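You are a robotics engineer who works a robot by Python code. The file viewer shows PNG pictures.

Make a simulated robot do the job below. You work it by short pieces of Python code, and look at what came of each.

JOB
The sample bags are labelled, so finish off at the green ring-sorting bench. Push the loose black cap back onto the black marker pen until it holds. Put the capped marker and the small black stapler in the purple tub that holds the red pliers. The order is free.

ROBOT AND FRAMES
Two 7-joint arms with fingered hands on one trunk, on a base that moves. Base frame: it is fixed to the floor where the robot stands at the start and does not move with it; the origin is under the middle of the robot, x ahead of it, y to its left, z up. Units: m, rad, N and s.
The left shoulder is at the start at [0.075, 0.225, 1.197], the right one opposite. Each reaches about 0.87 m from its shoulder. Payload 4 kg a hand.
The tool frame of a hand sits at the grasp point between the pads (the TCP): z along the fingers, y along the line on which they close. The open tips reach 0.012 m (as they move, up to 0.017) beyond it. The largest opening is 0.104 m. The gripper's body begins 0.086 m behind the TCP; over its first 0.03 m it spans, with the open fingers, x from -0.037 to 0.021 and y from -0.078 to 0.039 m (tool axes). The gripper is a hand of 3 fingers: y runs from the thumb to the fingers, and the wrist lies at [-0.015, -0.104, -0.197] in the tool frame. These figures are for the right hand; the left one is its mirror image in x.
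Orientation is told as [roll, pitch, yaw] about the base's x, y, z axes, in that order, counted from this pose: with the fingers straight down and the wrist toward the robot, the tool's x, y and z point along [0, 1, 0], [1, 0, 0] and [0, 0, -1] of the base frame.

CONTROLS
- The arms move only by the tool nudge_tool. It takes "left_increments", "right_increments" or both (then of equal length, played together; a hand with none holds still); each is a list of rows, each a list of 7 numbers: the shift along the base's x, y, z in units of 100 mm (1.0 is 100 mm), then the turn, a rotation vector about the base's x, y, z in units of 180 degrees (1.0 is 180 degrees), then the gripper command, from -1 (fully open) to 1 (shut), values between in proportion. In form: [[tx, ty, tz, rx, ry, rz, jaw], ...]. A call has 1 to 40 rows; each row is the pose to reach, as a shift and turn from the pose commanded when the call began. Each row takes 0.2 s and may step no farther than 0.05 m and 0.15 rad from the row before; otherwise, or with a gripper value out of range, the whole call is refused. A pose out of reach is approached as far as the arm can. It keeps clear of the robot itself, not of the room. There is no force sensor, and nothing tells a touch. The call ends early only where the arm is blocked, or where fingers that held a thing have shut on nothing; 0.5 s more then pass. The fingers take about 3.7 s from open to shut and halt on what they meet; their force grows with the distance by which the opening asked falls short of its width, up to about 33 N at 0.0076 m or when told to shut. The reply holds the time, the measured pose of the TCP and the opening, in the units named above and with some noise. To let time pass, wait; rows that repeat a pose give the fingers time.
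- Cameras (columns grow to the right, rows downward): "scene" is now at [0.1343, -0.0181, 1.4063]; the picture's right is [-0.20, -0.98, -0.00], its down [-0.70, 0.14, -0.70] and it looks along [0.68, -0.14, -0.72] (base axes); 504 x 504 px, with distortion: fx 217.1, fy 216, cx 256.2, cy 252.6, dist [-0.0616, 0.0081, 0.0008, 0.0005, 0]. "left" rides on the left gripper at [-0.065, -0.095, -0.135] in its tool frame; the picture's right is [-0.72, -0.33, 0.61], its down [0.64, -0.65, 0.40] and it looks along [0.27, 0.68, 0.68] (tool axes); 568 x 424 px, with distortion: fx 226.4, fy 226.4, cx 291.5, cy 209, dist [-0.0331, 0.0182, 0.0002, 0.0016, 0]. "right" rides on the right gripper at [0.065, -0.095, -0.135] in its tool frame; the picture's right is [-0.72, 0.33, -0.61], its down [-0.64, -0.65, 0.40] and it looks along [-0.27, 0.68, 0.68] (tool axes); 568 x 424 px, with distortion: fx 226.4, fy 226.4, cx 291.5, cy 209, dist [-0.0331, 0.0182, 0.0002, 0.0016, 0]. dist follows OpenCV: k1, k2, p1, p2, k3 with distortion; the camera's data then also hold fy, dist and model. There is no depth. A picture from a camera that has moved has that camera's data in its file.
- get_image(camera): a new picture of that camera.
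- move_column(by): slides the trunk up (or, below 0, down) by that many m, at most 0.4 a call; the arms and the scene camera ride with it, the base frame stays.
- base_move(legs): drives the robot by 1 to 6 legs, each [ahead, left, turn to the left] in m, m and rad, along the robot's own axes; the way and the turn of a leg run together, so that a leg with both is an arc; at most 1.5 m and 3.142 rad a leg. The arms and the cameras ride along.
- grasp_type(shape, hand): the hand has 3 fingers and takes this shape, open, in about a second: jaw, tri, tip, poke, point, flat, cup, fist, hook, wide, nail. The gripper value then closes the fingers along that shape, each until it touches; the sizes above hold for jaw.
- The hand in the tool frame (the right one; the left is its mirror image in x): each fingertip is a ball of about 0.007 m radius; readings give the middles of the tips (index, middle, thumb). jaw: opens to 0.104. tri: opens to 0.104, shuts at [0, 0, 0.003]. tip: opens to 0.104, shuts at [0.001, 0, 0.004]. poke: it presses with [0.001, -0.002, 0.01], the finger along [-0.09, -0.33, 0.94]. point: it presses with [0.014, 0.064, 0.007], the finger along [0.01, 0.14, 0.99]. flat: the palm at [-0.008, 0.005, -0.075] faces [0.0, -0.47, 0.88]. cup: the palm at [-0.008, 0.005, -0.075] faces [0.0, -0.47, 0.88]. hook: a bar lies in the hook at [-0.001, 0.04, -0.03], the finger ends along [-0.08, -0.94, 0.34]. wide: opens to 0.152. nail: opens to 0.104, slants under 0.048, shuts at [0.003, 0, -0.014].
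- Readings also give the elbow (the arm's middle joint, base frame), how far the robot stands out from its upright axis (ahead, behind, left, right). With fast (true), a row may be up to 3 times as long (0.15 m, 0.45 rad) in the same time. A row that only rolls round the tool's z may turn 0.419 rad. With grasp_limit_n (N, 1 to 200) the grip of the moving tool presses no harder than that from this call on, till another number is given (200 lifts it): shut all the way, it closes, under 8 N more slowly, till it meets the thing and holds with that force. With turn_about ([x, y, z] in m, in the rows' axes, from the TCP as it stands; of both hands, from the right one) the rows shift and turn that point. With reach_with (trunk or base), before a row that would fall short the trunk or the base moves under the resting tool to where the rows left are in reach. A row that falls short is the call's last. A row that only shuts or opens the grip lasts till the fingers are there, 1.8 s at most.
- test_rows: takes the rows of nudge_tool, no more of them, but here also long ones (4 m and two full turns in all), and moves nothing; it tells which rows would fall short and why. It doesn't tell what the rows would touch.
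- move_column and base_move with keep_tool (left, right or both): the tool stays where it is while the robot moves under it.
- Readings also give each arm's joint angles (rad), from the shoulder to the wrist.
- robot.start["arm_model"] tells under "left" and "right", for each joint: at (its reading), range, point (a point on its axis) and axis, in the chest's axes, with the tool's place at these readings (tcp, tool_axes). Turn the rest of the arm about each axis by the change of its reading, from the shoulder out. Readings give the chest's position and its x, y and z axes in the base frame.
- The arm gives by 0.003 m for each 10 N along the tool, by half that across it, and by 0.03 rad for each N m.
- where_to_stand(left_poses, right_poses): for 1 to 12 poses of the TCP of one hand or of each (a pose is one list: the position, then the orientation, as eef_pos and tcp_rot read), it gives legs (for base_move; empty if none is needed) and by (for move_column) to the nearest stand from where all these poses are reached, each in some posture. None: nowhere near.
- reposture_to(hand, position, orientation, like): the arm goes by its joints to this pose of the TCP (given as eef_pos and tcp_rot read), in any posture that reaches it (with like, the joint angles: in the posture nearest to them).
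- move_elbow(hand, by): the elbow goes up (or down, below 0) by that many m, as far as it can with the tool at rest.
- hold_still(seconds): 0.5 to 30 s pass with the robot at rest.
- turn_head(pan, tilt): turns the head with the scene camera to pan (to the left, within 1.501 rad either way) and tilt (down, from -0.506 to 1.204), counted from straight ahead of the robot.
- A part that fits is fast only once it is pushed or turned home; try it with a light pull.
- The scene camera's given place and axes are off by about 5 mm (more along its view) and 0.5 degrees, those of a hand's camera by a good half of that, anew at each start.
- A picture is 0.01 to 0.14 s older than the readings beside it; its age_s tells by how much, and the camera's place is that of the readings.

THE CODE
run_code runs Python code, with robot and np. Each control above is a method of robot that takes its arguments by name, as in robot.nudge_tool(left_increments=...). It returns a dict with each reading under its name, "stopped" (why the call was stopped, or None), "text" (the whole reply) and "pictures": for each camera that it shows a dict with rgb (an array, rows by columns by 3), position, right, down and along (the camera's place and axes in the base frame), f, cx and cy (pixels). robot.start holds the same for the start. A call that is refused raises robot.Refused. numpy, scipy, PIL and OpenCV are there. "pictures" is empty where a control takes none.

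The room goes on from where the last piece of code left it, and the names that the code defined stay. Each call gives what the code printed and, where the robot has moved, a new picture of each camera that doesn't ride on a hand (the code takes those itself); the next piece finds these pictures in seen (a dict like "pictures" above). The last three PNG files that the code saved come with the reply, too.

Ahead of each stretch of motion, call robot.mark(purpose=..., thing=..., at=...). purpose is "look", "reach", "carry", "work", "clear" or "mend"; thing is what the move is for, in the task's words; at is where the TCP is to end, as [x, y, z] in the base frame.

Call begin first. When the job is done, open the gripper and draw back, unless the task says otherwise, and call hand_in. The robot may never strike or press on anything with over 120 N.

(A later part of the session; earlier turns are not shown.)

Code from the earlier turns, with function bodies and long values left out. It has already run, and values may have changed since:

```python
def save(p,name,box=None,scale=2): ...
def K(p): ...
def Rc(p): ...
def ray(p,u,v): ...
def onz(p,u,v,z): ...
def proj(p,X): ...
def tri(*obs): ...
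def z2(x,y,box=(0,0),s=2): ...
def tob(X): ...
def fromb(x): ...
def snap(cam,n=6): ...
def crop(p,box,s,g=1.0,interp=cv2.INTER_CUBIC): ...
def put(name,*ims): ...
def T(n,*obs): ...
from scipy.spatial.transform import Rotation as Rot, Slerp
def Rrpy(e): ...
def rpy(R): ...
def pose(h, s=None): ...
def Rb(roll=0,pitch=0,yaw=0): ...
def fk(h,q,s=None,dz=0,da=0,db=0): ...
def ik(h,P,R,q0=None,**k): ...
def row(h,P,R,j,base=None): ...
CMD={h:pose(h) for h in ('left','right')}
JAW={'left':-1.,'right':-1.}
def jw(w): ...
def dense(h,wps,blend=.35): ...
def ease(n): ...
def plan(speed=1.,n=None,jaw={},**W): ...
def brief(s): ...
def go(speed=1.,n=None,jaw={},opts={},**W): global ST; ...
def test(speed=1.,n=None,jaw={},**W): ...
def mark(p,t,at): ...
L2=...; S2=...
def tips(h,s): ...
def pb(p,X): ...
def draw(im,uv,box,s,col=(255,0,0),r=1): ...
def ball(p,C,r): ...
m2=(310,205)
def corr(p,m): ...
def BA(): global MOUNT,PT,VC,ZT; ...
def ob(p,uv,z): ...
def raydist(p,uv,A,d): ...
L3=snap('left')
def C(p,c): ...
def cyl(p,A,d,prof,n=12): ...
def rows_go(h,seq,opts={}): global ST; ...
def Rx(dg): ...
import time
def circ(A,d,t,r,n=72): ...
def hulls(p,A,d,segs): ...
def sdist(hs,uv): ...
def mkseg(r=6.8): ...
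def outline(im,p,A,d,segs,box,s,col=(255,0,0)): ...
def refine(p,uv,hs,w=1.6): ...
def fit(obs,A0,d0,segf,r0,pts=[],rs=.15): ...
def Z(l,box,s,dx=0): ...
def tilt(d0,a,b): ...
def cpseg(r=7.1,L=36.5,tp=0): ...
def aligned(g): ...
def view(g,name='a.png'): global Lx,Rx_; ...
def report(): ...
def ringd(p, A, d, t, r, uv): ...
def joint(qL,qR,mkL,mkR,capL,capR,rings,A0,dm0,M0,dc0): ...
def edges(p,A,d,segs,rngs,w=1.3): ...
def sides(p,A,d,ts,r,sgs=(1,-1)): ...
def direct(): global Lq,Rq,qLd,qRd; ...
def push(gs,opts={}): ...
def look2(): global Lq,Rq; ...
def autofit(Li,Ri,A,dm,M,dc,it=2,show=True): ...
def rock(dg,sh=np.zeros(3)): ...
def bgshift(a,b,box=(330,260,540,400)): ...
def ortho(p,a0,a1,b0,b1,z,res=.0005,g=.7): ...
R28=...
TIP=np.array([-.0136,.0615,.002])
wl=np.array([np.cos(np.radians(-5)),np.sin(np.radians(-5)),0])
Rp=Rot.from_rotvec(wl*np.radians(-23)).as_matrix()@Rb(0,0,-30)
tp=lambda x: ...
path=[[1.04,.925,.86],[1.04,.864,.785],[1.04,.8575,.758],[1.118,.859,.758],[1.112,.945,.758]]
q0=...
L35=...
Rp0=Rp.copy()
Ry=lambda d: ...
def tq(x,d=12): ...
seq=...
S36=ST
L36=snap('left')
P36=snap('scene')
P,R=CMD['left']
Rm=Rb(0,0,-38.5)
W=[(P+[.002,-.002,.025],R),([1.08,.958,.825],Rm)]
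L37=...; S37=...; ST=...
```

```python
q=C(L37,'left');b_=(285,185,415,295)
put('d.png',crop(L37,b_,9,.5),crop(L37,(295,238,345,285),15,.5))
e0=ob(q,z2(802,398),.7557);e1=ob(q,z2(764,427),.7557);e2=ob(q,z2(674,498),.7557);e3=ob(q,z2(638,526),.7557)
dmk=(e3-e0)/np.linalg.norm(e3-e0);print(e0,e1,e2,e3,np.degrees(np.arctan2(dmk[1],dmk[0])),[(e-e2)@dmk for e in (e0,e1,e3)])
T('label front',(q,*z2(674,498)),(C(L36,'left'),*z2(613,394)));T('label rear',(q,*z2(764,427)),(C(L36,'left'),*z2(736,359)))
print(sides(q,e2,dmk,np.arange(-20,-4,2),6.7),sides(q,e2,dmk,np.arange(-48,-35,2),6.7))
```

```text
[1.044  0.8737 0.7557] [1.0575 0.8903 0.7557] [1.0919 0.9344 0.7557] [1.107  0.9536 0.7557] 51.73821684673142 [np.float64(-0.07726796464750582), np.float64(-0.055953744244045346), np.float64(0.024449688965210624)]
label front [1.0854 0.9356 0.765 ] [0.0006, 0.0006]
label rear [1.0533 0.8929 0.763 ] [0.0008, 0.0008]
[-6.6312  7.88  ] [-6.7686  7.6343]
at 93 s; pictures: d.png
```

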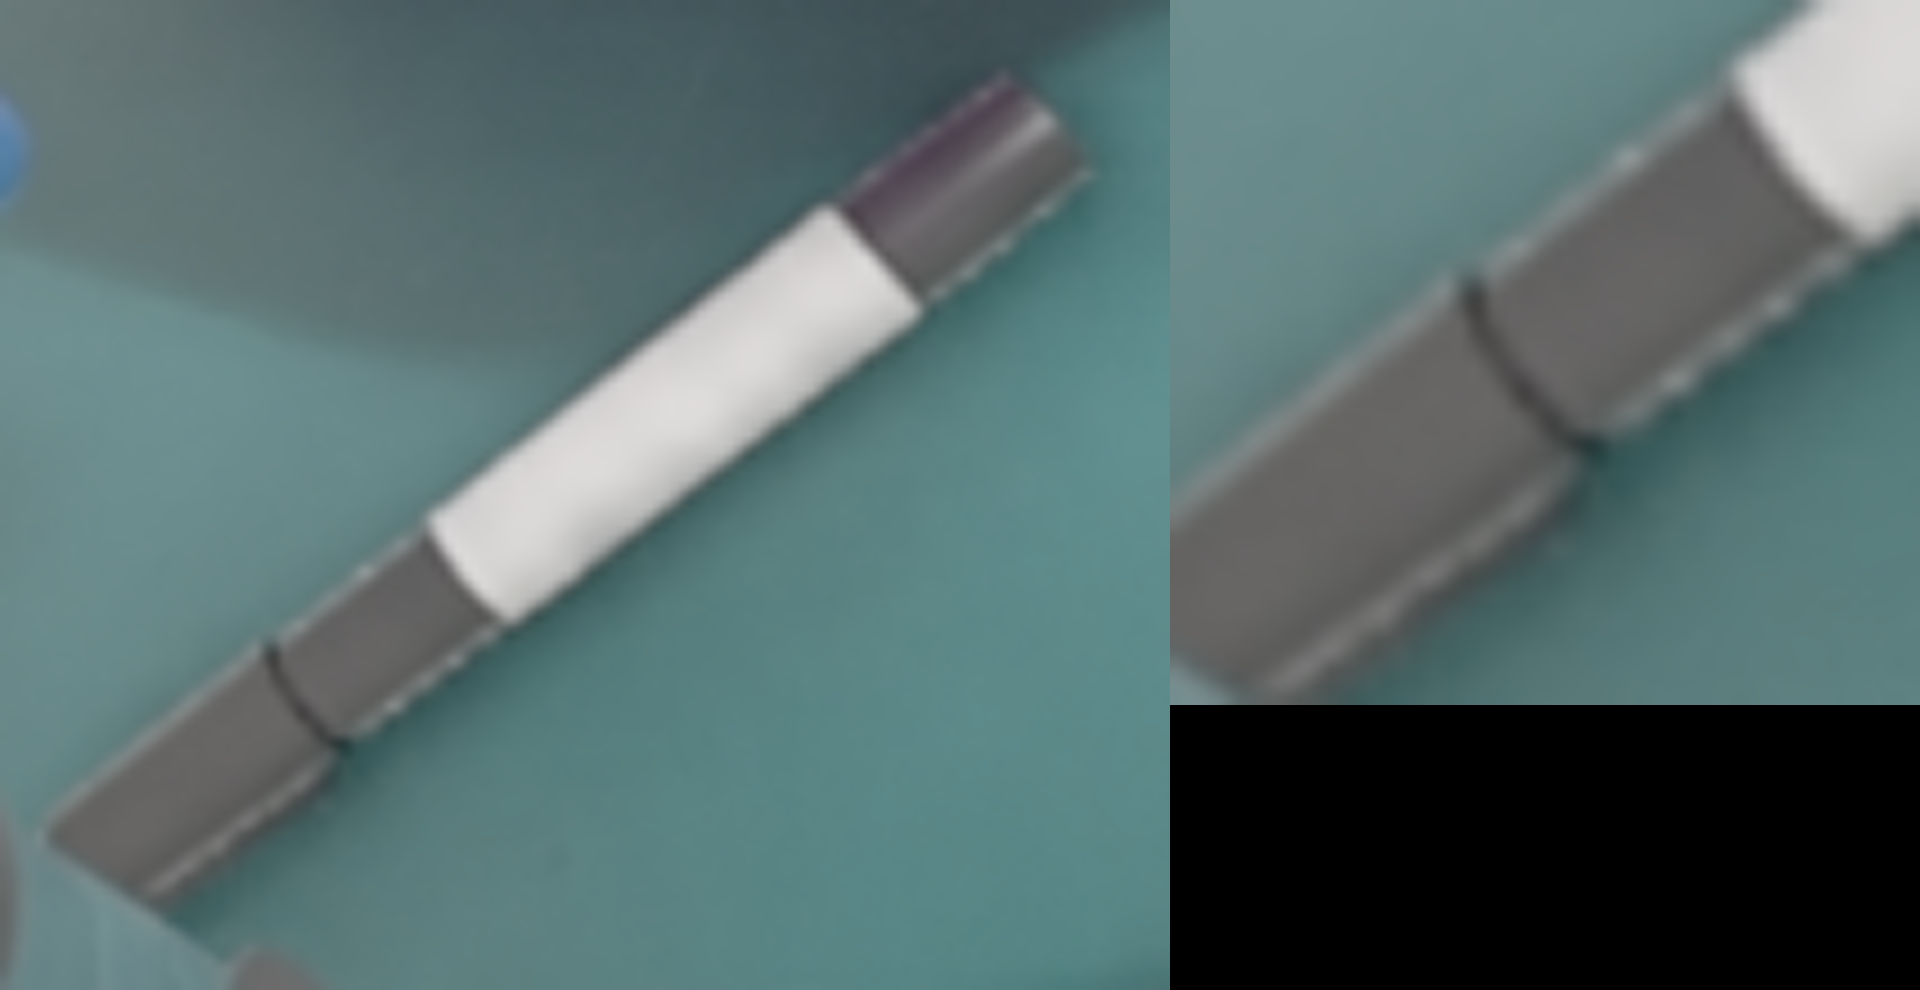

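```python
f_=(ob(q,z2(428,520,b_,9),.7557)+ob(q,z2(510,627,b_,9),.7557))/2;r_=(ob(q,z2(828,205,b_,9),.7557)+ob(q,z2(922,312,b_,9),.7557))/2;c_=(ob(q,z2(266,645,b_,9),.7557)+ob(q,z2(350,750,b_,9),.7557))/2
print(f_,r_,np.linalg.norm(f_-r_),np.linalg.norm(c_-f_))
T('speck',(q,*z2(855,524)),(C(L36,'left'),*z2(793,471)),(C(L35,'left'),*z2(353,901,(200,100),5)))
T('speck2',(q,*z2(855,524)),(C(L36,'left'),*z2(793,471)))
print(ob(q,z2(855,524),.749),ob(C(L36,'left'),z2(793,471),.749),ob(C(L35,'left'),z2(353,901,(200,100),5),.749),ob(VC['L2'],z2(1007,437),.749))
```

```text
[1.0924 0.9338 0.7557] [1.0576 0.8902 0.7557] 0.05579970557670411 0.02427380936219051
speck [1.0118 0.9248 0.7529] [0.0003, 0.0003, 0.0001]
speck2 [1.0117 0.9249 0.7535] [0.0003, 0.0003]
[1.013  0.9241 0.749 ] [1.0123 0.9222 0.749 ] [1.015  0.9243 0.749 ] [1.0158 0.9247 0.749 ]
at 93 s; pictures: none, as the robot has not moved
```

```python
d=PT['nib']-PT['end'];d/=np.linalg.norm(d)
print('L2 ring',ringd(VC['L2'],PT['nib'],d,0,6.8,Z([(532,432),(135,780)],m2,9)),'sides',sides(VC['L2'],PT['nib'],d,np.arange(-59,-55,1),6.9))
print('L37 ring',ringd(q,f_,dmk,0,6.8,Z([(463,578),(875,260),(905,295)],b_,9)),'sides',sides(q,f_,dmk,np.arange(-7,-3,1),6.9))
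print('L3',ringd(C(L3,'left'),PT['nib'],d,0,6.8,Z([(525,468),(168,705)],(250,150),6)),sides(C(L3,'left'),PT['nib']+[0,.0015,0],d,np.arange(-59,-55,1),6.9))
for n,p,s in(('L2',L2,S2),('L37',L37,S37),('L36',L36,S36)):
    P,R=pose('left',s);print(n,R.T@(tob(p['position'])-P))
print([ob(p,uv,.752) for p,uv in ((q,z2(905,592)),(C(L36,'left'),z2(845,531)))])
```

```text
L2 ring [np.float64(-53.69371033049994), np.float64(-108.3354646568214)] sides [-7.6525  6.735 ]
L37 ring [np.float64(-0.7615171312395782), np.float64(-55.66789403395572), np.float64(-55.56886073688166)] sides [-7.2225  7.2875]
L3 [np.float64(-53.302314018437436), np.float64(-110.01867297016581)] [-7.64    6.6575]
L2 [-0.0643 -0.0948 -0.1348]
L37 [-0.0625 -0.0942 -0.1362]
L36 [-0.0655 -0.0952 -0.134 ]
[array([0.9923, 0.9443, 0.752 ]), array([0.9884, 0.9362, 0.752 ])]
at 93 s; pictures: none, as the robot has not moved
```

```python
Pm=f_-dmk*.005+np.array([-.785,.62,0])*.001+[0,.001,0];Pm[2]=.7606
W=[([Pm[0]-.001,Pm[1]+.002,.795],Rm),(Pm,Rm)]
if test(left=W,n=13):
    mark('reach','capped marker',Pm)
    go(left=W,n=13,jaw={'left':jw(.03)})
    S38=ST;L38=snap('left');q8=C(L38,'left');im=crop(L38,(230,170,430,330),6,.55)
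    for c in tips('left',ST): draw(im,ball(q8,c,.007),(230,170),6,(255,255,0))
    draw(im,cyl(q8,f_,dmk,[(-77,6.9),(23,6.9)]),(230,170),6);put('d.png',im)
```

```text
13 rows: every row is in reach
t 96.1 stopped None
left [1.0886 0.9311 0.7625] [ -0.1  -0.1 -38.4] w 0.0301 err [ 0.1407 -0.4364  1.9   ] q [0.518, 0.426, -0.621, 1.108, 0.867, -0.731, -0.339] tips [[-0.0061, 0.0222, 0.004], [0.0112, 0.0221, 0.0046], [-0.0003, -0.0234, 0.0033]]
right [0.9305 0.4998 1.11  ] [ 0.3  0.1 -0.3] w 0.0541 err [ 0.4735 -0.1603  0.    ] q [0.628, 1.782, -0.672, 2.4, 1.108, -0.991, 1.1] tips [[0.0065, 0.0342, 0.0037], [-0.0109, 0.0341, 0.0038], [-0.0006, -0.0343, 0.0024]]
at 96 s; pictures: scene, d.png
```

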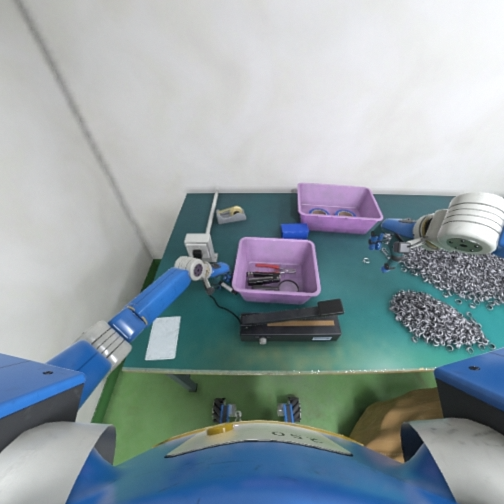

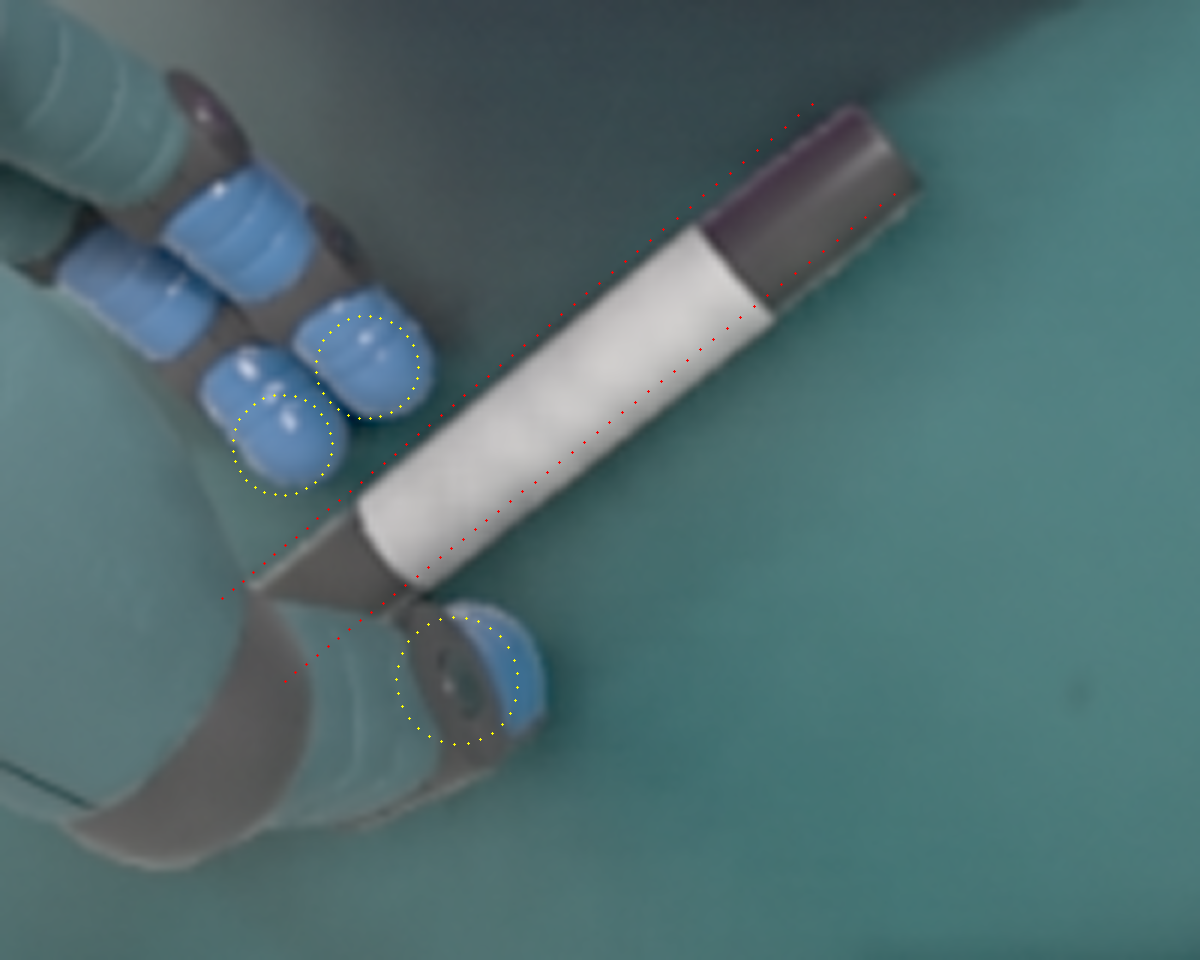

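```python
P=Pm+[-.0005,.0004,-.0015]
rows_go('left',[(P,Rm,jw(.025)),(P,Rm,1)],opts={'grasp_limit_n':9})
L39=snap('left',3)
Pt=np.array([1.033,.774,.773]);Rt=Rb(0,22,-5)
mark('carry','capped marker',Pt)
rows_go('left',[(P+[0,z*.3,z],Rm,1) for z in (.005,.012,.02,.028)])
L40=snap('left',3);put('d.png',crop(L39,(230,170,430,330),5,.55),crop(L40,(230,170,430,330),5,.55))
W=[([1.075,.975,.85],Rb(0,3,-35)),([1.065,.965,.935],Rb(0,8,-28)),([1.045,.775,.94],Rb(0,20,-7)),([1.036,.774,.805],Rt)]
test(left=W)
```

```text
t 97.0 stopped None
left [1.0892 0.9311 0.7603] [ -0.1  -0.2 -38.4] w 0.0234 err [ 1.1779 -0.7984  1.2   ] q [0.518, 0.424, -0.621, 1.103, 0.869, -0.723, -0.346] tips [[-0.0066, 0.0141, 0.0023], [0.0108, 0.0177, 0.0028], [-0.0002, -0.0104, 0.0007]]
right [0.9308 0.4996 1.1096] [ 0.3  0.2 -0.3] w 0.0541 err [ 0.8278 -0.4332 -0.4   ] q [0.63, 1.782, -0.672, 2.4, 1.108, -0.991, 1.1] tips [[0.0065, 0.0342, 0.0037], [-0.0109, 0.0341, 0.0038], [-0.0006, -0.0343, 0.0024]]
t 98.3 stopped None
left [1.089  0.9398 0.7882] [ -0.1  -0.1 -38.4] w 0.0166 err [ 0.9746 -0.5192  1.1   ] q [0.506, 0.476, -0.604, 1.211, 0.86, -0.794, -0.295] tips [[-0.0059, 0.0122, 0.0026], [0.0108, 0.0147, 0.0017], [-0.0006, -0.0104, 0.0023]]
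right [0.9307 0.4997 1.1094] [ 0.3  0.2 -0.3] w 0.0541 err [ 0.7407 -0.2532 -0.6   ] q [0.63, 1.782, -0.672, 2.4, 1.108, -0.991, 1.1] tips [[0.0065, 0.0342, 0.0037], [-0.0109, 0.0341, 0.0038], [-0.0006, -0.0343, 0.0024]]
13 rows: every row is in reach
at 98 s; pictures: scene, d.png
```

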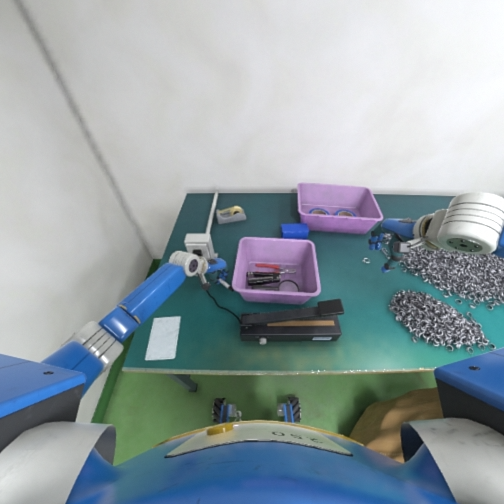

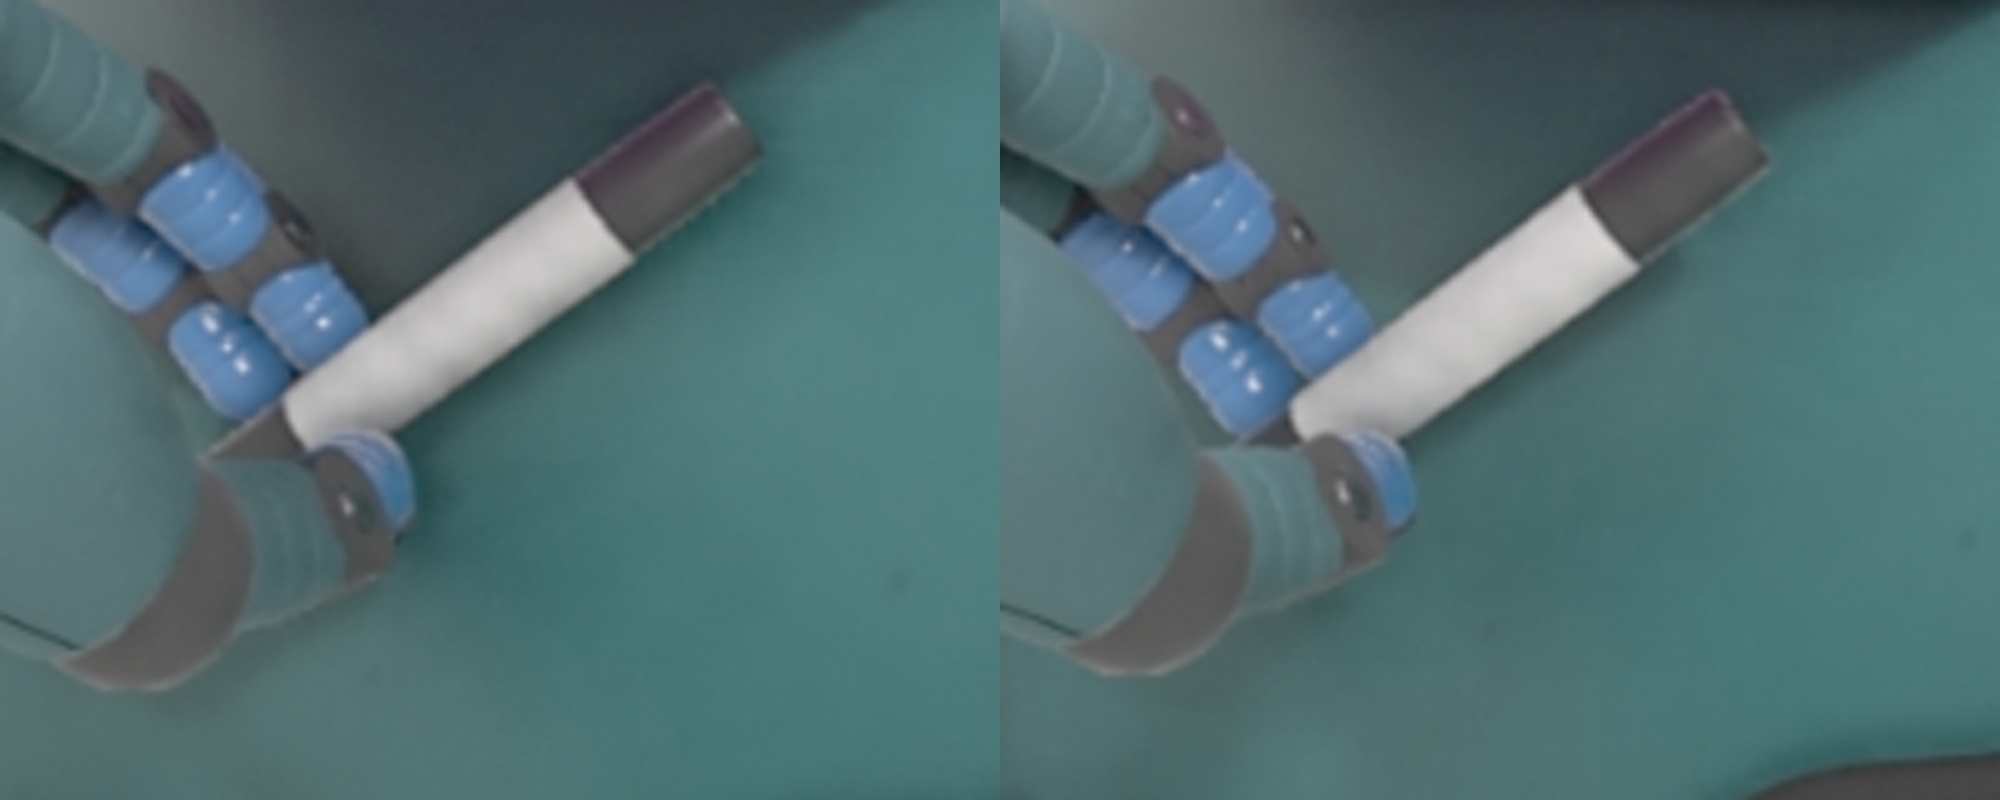

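```python
go(left=W,speed=.8)
S41=ST;L41=snap('left',4);R41=snap('right',3);P41=snap('scene',3);save(L41,'l.png')
put('d.png',*[ortho(C(L41,'left'),.97,1.15,.62,.88,z,.0004,.6) for z in (.754,.765,.801)])
```

```text
t 102.1 stopped None
left [1.0351 0.7752 0.805 ] [ 0.2 21.9 -5.4] w 0.0142 err [-0.8761  1.1845  0.    ] q [0.733, 0.096, -0.763, 1.056, 0.405, -1.311, 0.714] tips [[-0.0059, 0.0122, 0.0026], [0.0107, 0.0142, 0.0029], [-0.0006, -0.0104, 0.0023]]
right [0.9306 0.4996 1.1094] [ 0.3  0.2 -0.3] w 0.0541 err [ 0.6042 -0.4303 -0.6   ] q [0.628, 1.778, -0.674, 2.402, 1.101, -0.995, 1.103] tips [[0.0065, 0.0342, 0.0037], [-0.0109, 0.0341, 0.0038], [-0.0006, -0.0343, 0.0024]]
at 102 s; pictures: scene, l.png, d.png
```

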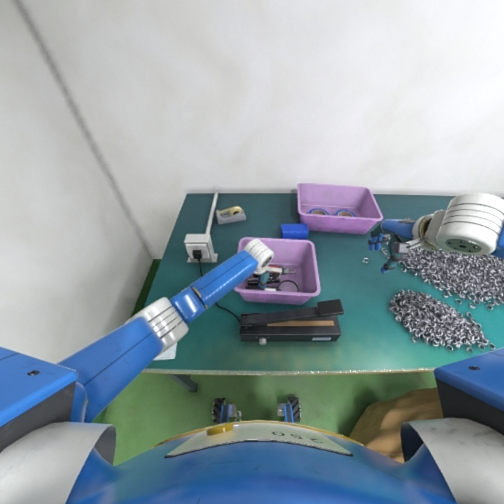

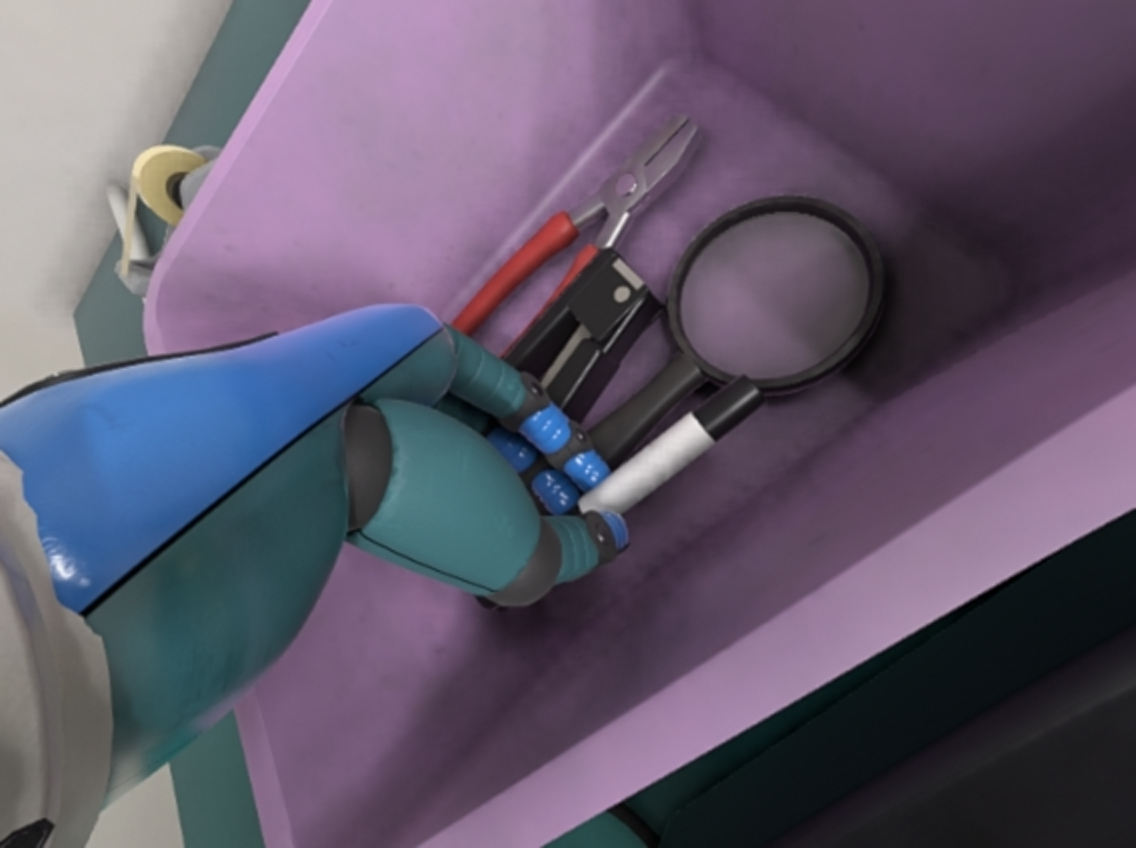

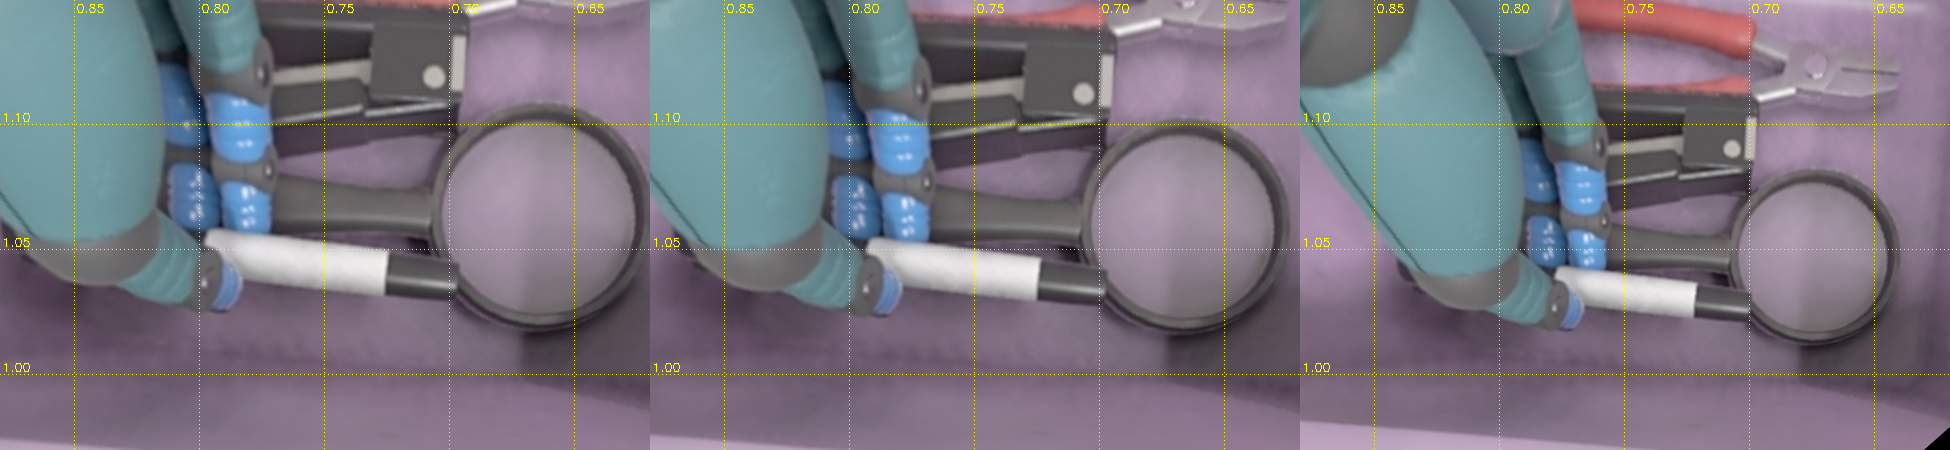

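```python
Pa,Ra=CMD['left'];Pd=np.array([1.032,.774,.7705])
rows_go('left',[(Pa+(Pd-Pa)*np.array([min(1,1.6*s),1,s]),Ra,1) for s in (.2,.5,.78,.93,1)])
mark('clear','capped marker',[1.045,.775,.95])
rows_go('left',[(Pd,Ra,jw(.023))])
rows_go('left',[(Pd+[z*.12,0,z],Ra,jw(.023)) for z in (.003,.010,.022,.04,.06)])
S42=ST;L42=snap('left',4);save(L42,'l.png')
```

```text
t 103.4 stopped None
left [1.0366 0.7712 0.7809] [ 0.4 20.3 -5. ] w 0.0142 err [ 4.5946 -2.7699 10.4   ] q [0.724, 0.065, -0.777, 0.967, 0.367, -1.22, 0.724] tips [[-0.006, 0.0102, 0.0034], [0.0106, 0.0083, 0.0013], [-0.0012, -0.0131, 0.0032]]
right [0.9274 0.4993 1.1099] [ 0.3  0.1 -0.3] w 0.0541 err [-2.5752 -0.7479 -0.1   ] q [0.628, 1.773, -0.675, 2.398, 1.1, -0.995, 1.101] tips [[0.0065, 0.0342, 0.0037], [-0.0109, 0.0341, 0.0038], [-0.0006, -0.0343, 0.0024]]
t 104.8 stopped None
left [1.0339 0.7731 0.7793] [ 0.3 20.6 -4.8] w 0.0211 err [ 1.9341 -0.9473  8.8   ] q [0.724, 0.063, -0.778, 0.965, 0.368, -1.222, 0.724] tips [[-0.0057, 0.0137, 0.0036], [0.0105, 0.009, -0.0016], [-0.0012, -0.0179, 0.0021]]
right [0.9276 0.4992 1.1103] [ 0.4 -0.2 -0.3] w 0.0541 err [-2.4417 -0.7943  0.3   ] q [0.628, 1.773, -0.675, 2.398, 1.101, -0.997, 1.101] tips [[0.0065, 0.0342, 0.0037], [-0.0109, 0.0341, 0.0038], [-0.0006, -0.0343, 0.0024]]
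t 106.3 stopped None
left [1.0399 0.7748 0.8309] [ 0.3 21.8 -5. ] w 0.0216 err [0.6601 0.8115 0.4   ] q [0.757, 0.124, -0.764, 1.124, 0.433, -1.377, 0.74] tips [[-0.0059, 0.0182, 0.0033], [0.0113, 0.0184, 0.0039], [-0.0014, -0.0195, 0.0029]]
right [0.9296 0.4994 1.1101] [ 0.5  0.1 -0.3] w 0.0541 err [-0.4265 -0.5962  0.1   ] q [0.63, 1.78, -0.672, 2.402, 1.105, -0.995, 1.103] tips [[0.0065, 0.0342, 0.0037], [-0.0109, 0.0341, 0.0038], [-0.0006, -0.0343, 0.0024]]
at 106 s; pictures: scene, l.png
```

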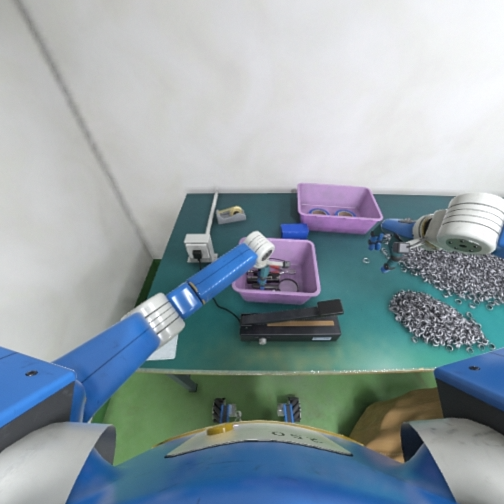

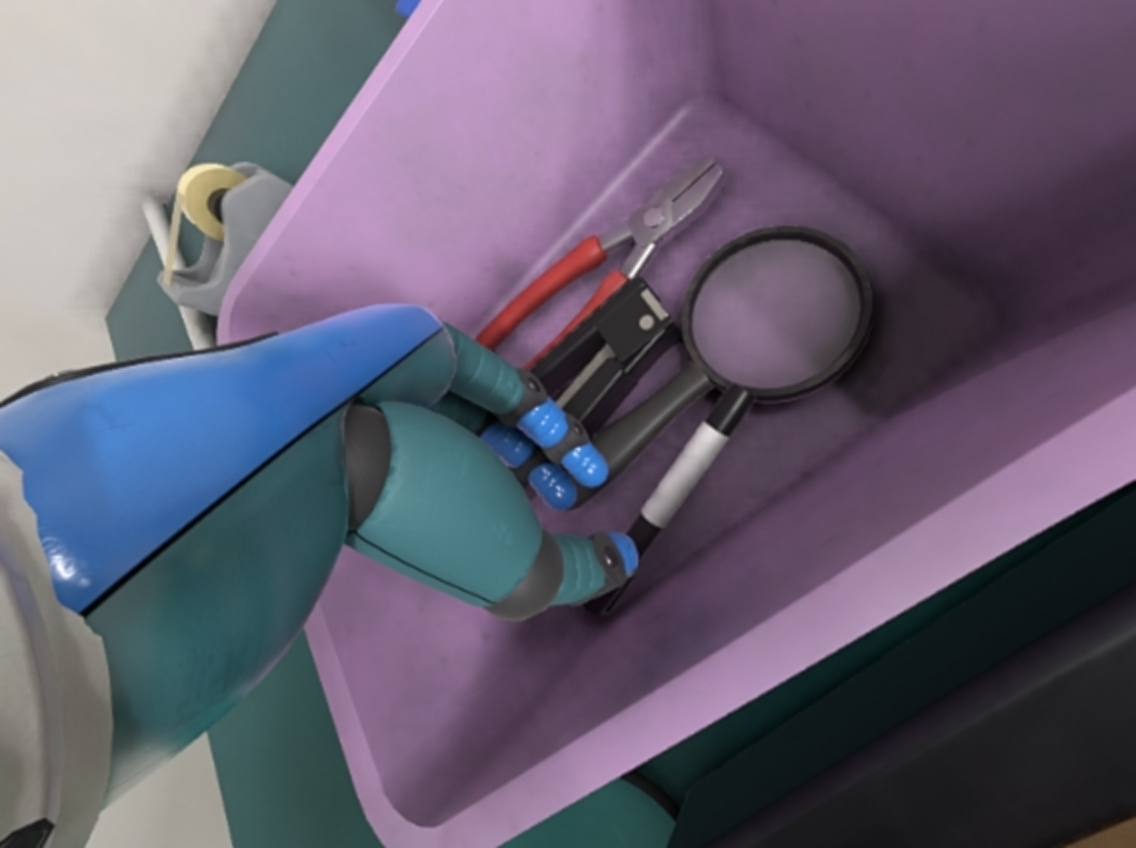

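```python
W=[([1.055,.778,.92],Rb(0,18,-5)),([1.065,.87,.975],Rb(0,12,-3))]
if test(left=W):
    mark('clear','capped marker',[.93,1.0,1.08])
    go(left=W,speed=.7,jaw={'left':jw(.06)})
    S43=ST;L43=snap('left');P43=snap('scene');save(L43,'l.png');q=C(L43,'left')
    put('d.png',ortho(q,.95,1.27,.55,.91,.761,.0005,.6),ortho(C(R28,'right'),.95,1.27,.55,.91,.761,.0005,.6))
    put('e.png',ortho(q,.97,1.08,.68,.87,.761,.0002,.5),crop(P43,(170,180,390,350),4,.8))
```

```text
7 rows: every row is in reach
t 108.4 stopped None
left [1.0655 0.8681 0.9753] [-0.1 11.6 -3.2] w 0.0585 err [ 0.4598 -1.903   0.3   ] q [0.735, 0.414, -0.602, 1.632, 0.487, -1.613, 0.74] tips [[-0.0062, 0.037, 0.0037], [0.0118, 0.0369, 0.0032], [0.0005, -0.0379, 0.0029]]
right [0.9294 0.4996 1.11  ] [ 0.5  0.1 -0.3] w 0.0541 err [-0.6473 -0.3698  0.    ] q [0.628, 1.782, -0.674, 2.4, 1.105, -0.991, 1.101] tips [[0.0065, 0.0342, 0.0037], [-0.0109, 0.0341, 0.0038], [-0.0006, -0.0343, 0.0024]]
at 108 s; pictures: scene, l.png, d.png, e.png
```

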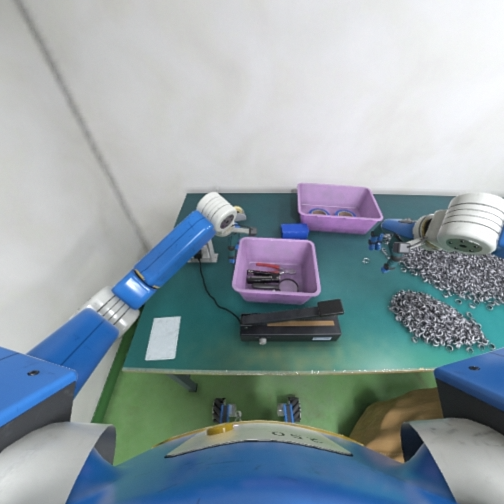

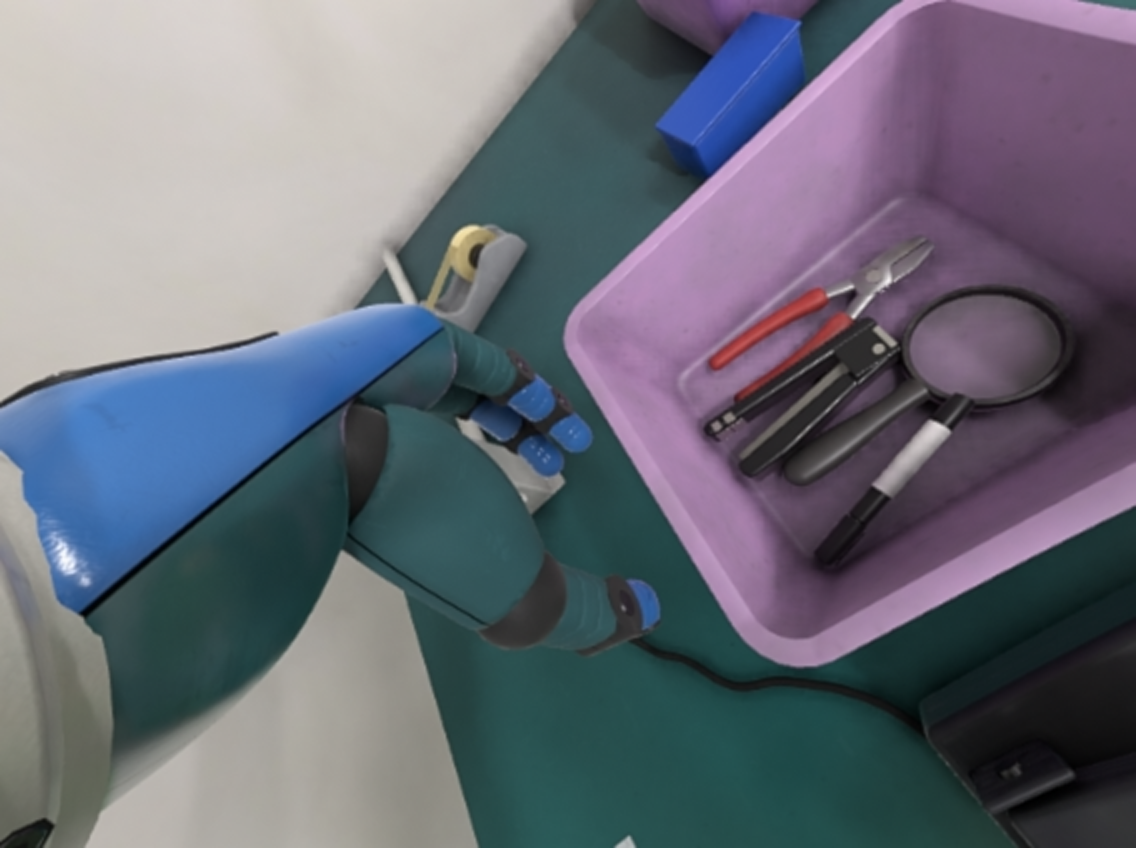

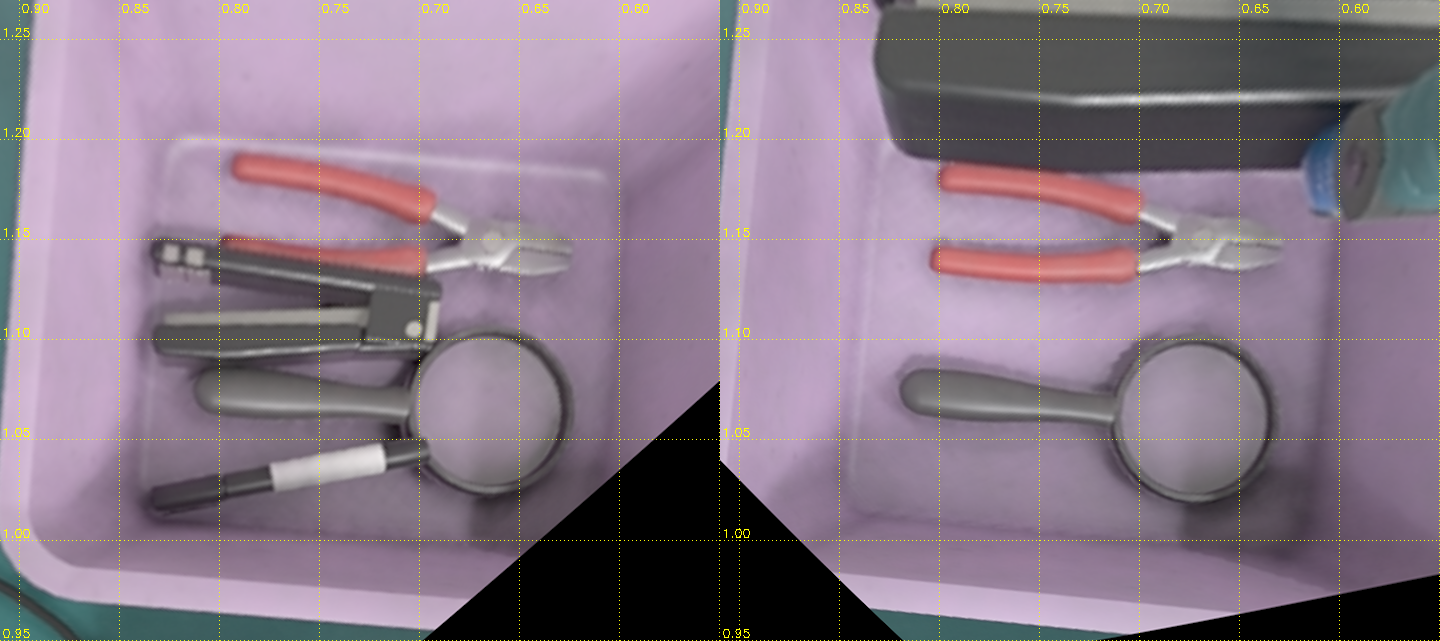

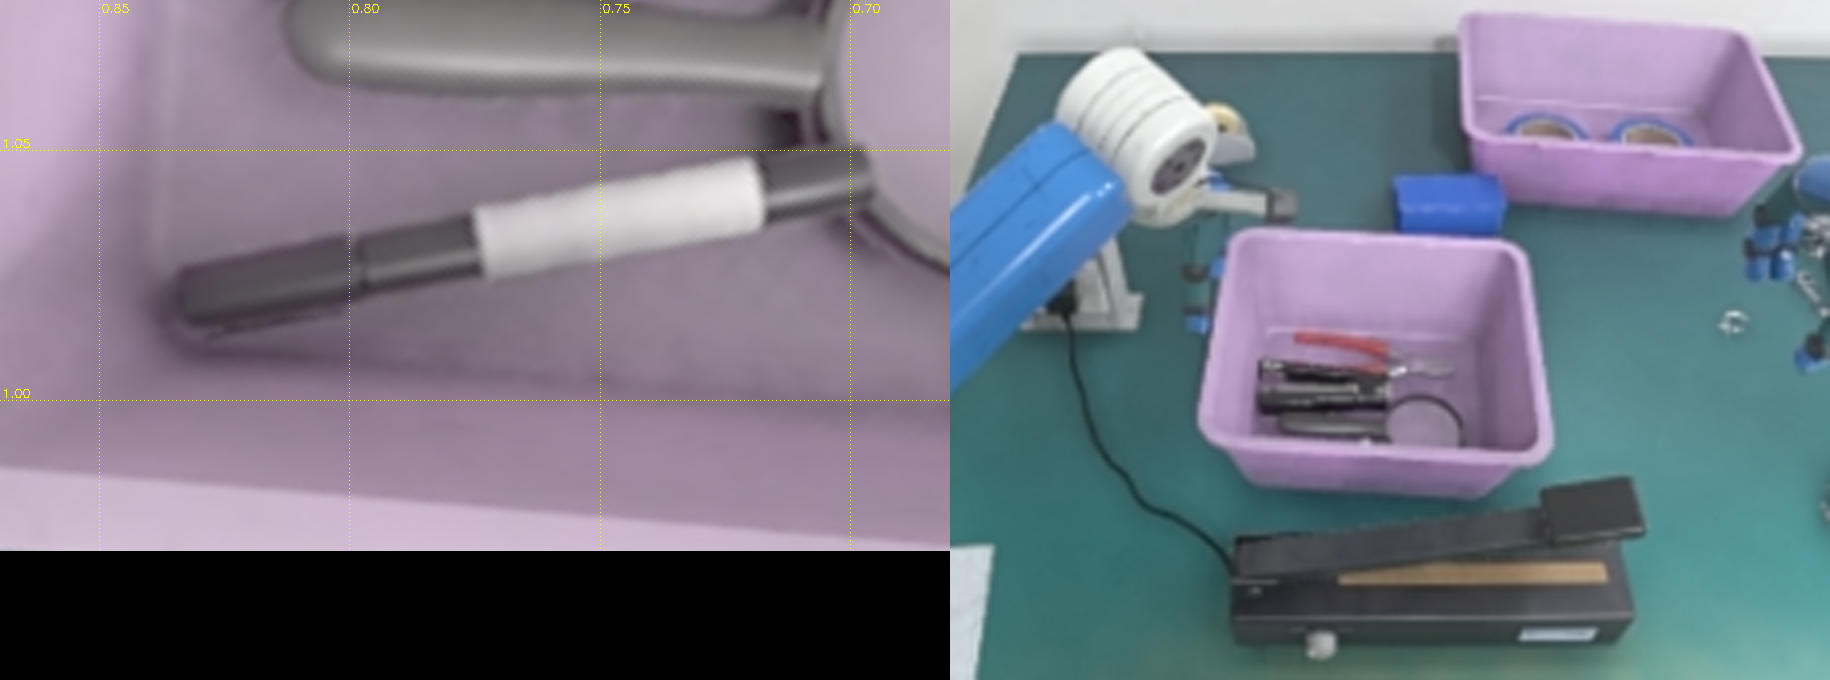

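```python
WL=[([.94,.99,1.06],Rb(0,0,0))];WR=[CMD['right']]
if test(left=WL,n=8):
    mark('clear','capped marker',WL[0][0])
    go(left=WL,right=WR,n=8,jaw={'left':-1.,'right':-1.})
    put('d.png',crop(snap('scene'),(110,170,504,390),3,.9))
```

```text
8 rows: every row is in reach
t 110.4 stopped None
left [0.9402 0.9908 1.0609] [ 0.1 -0.3 -0.1] w 0.0997 err [0.1712 0.7521 0.9   ] q [0.363, 0.763, -0.321, 2.393, 0.534, -1.777, 0.822] tips [[-0.0059, 0.0534, 0.0038], [0.0108, 0.059, 0.0037], [-0.0002, -0.0585, 0.0014]]
right [0.93   0.4994 1.1095] [ 0.5  0.1 -0.3] w 0.1025 err [ 0.0206 -0.6019 -0.5   ] q [0.628, 1.78, -0.674, 2.398, 1.105, -0.991, 1.1] tips [[0.0062, 0.0571, 0.0023], [-0.0111, 0.0589, 0.0041], [-0.0004, -0.0593, 0.0025]]
at 110 s; pictures: scene, d.png
```

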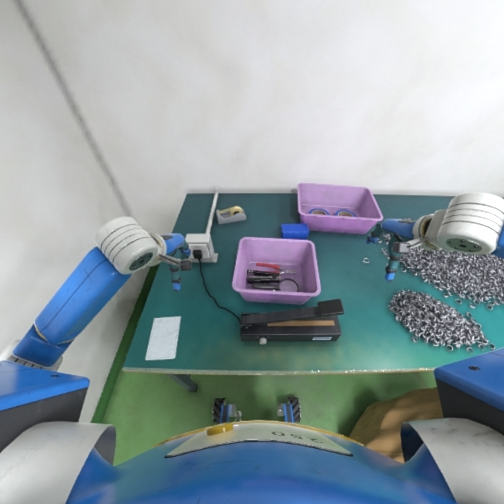

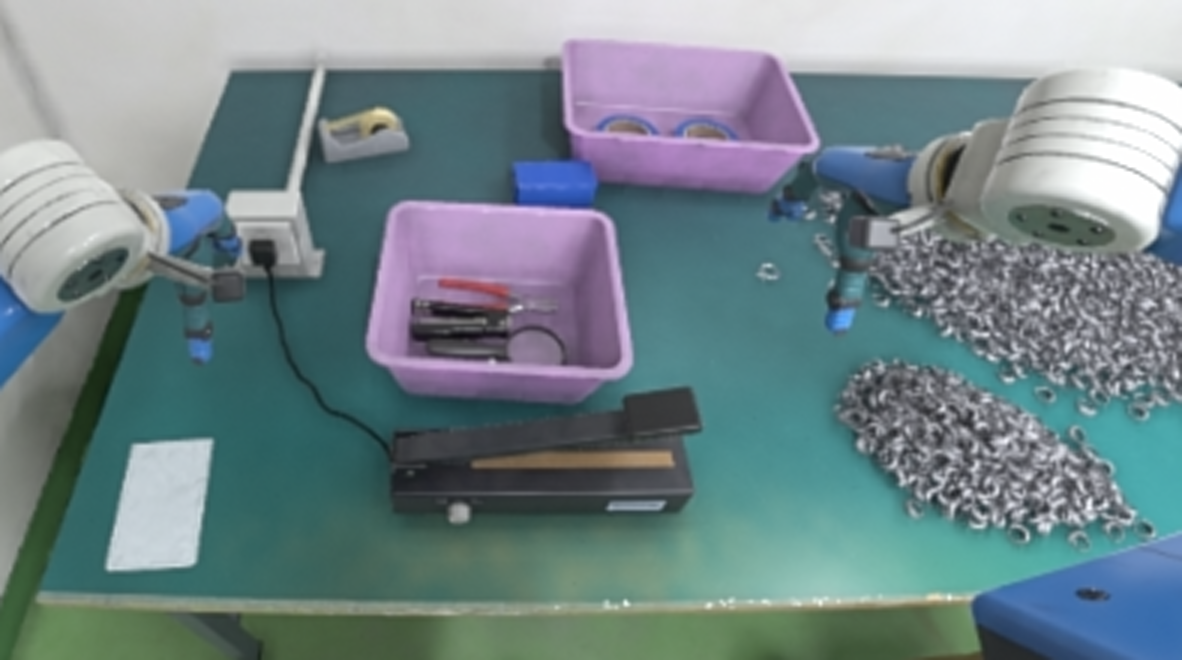

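Request:
hand_in()

```text
Handed in.
```

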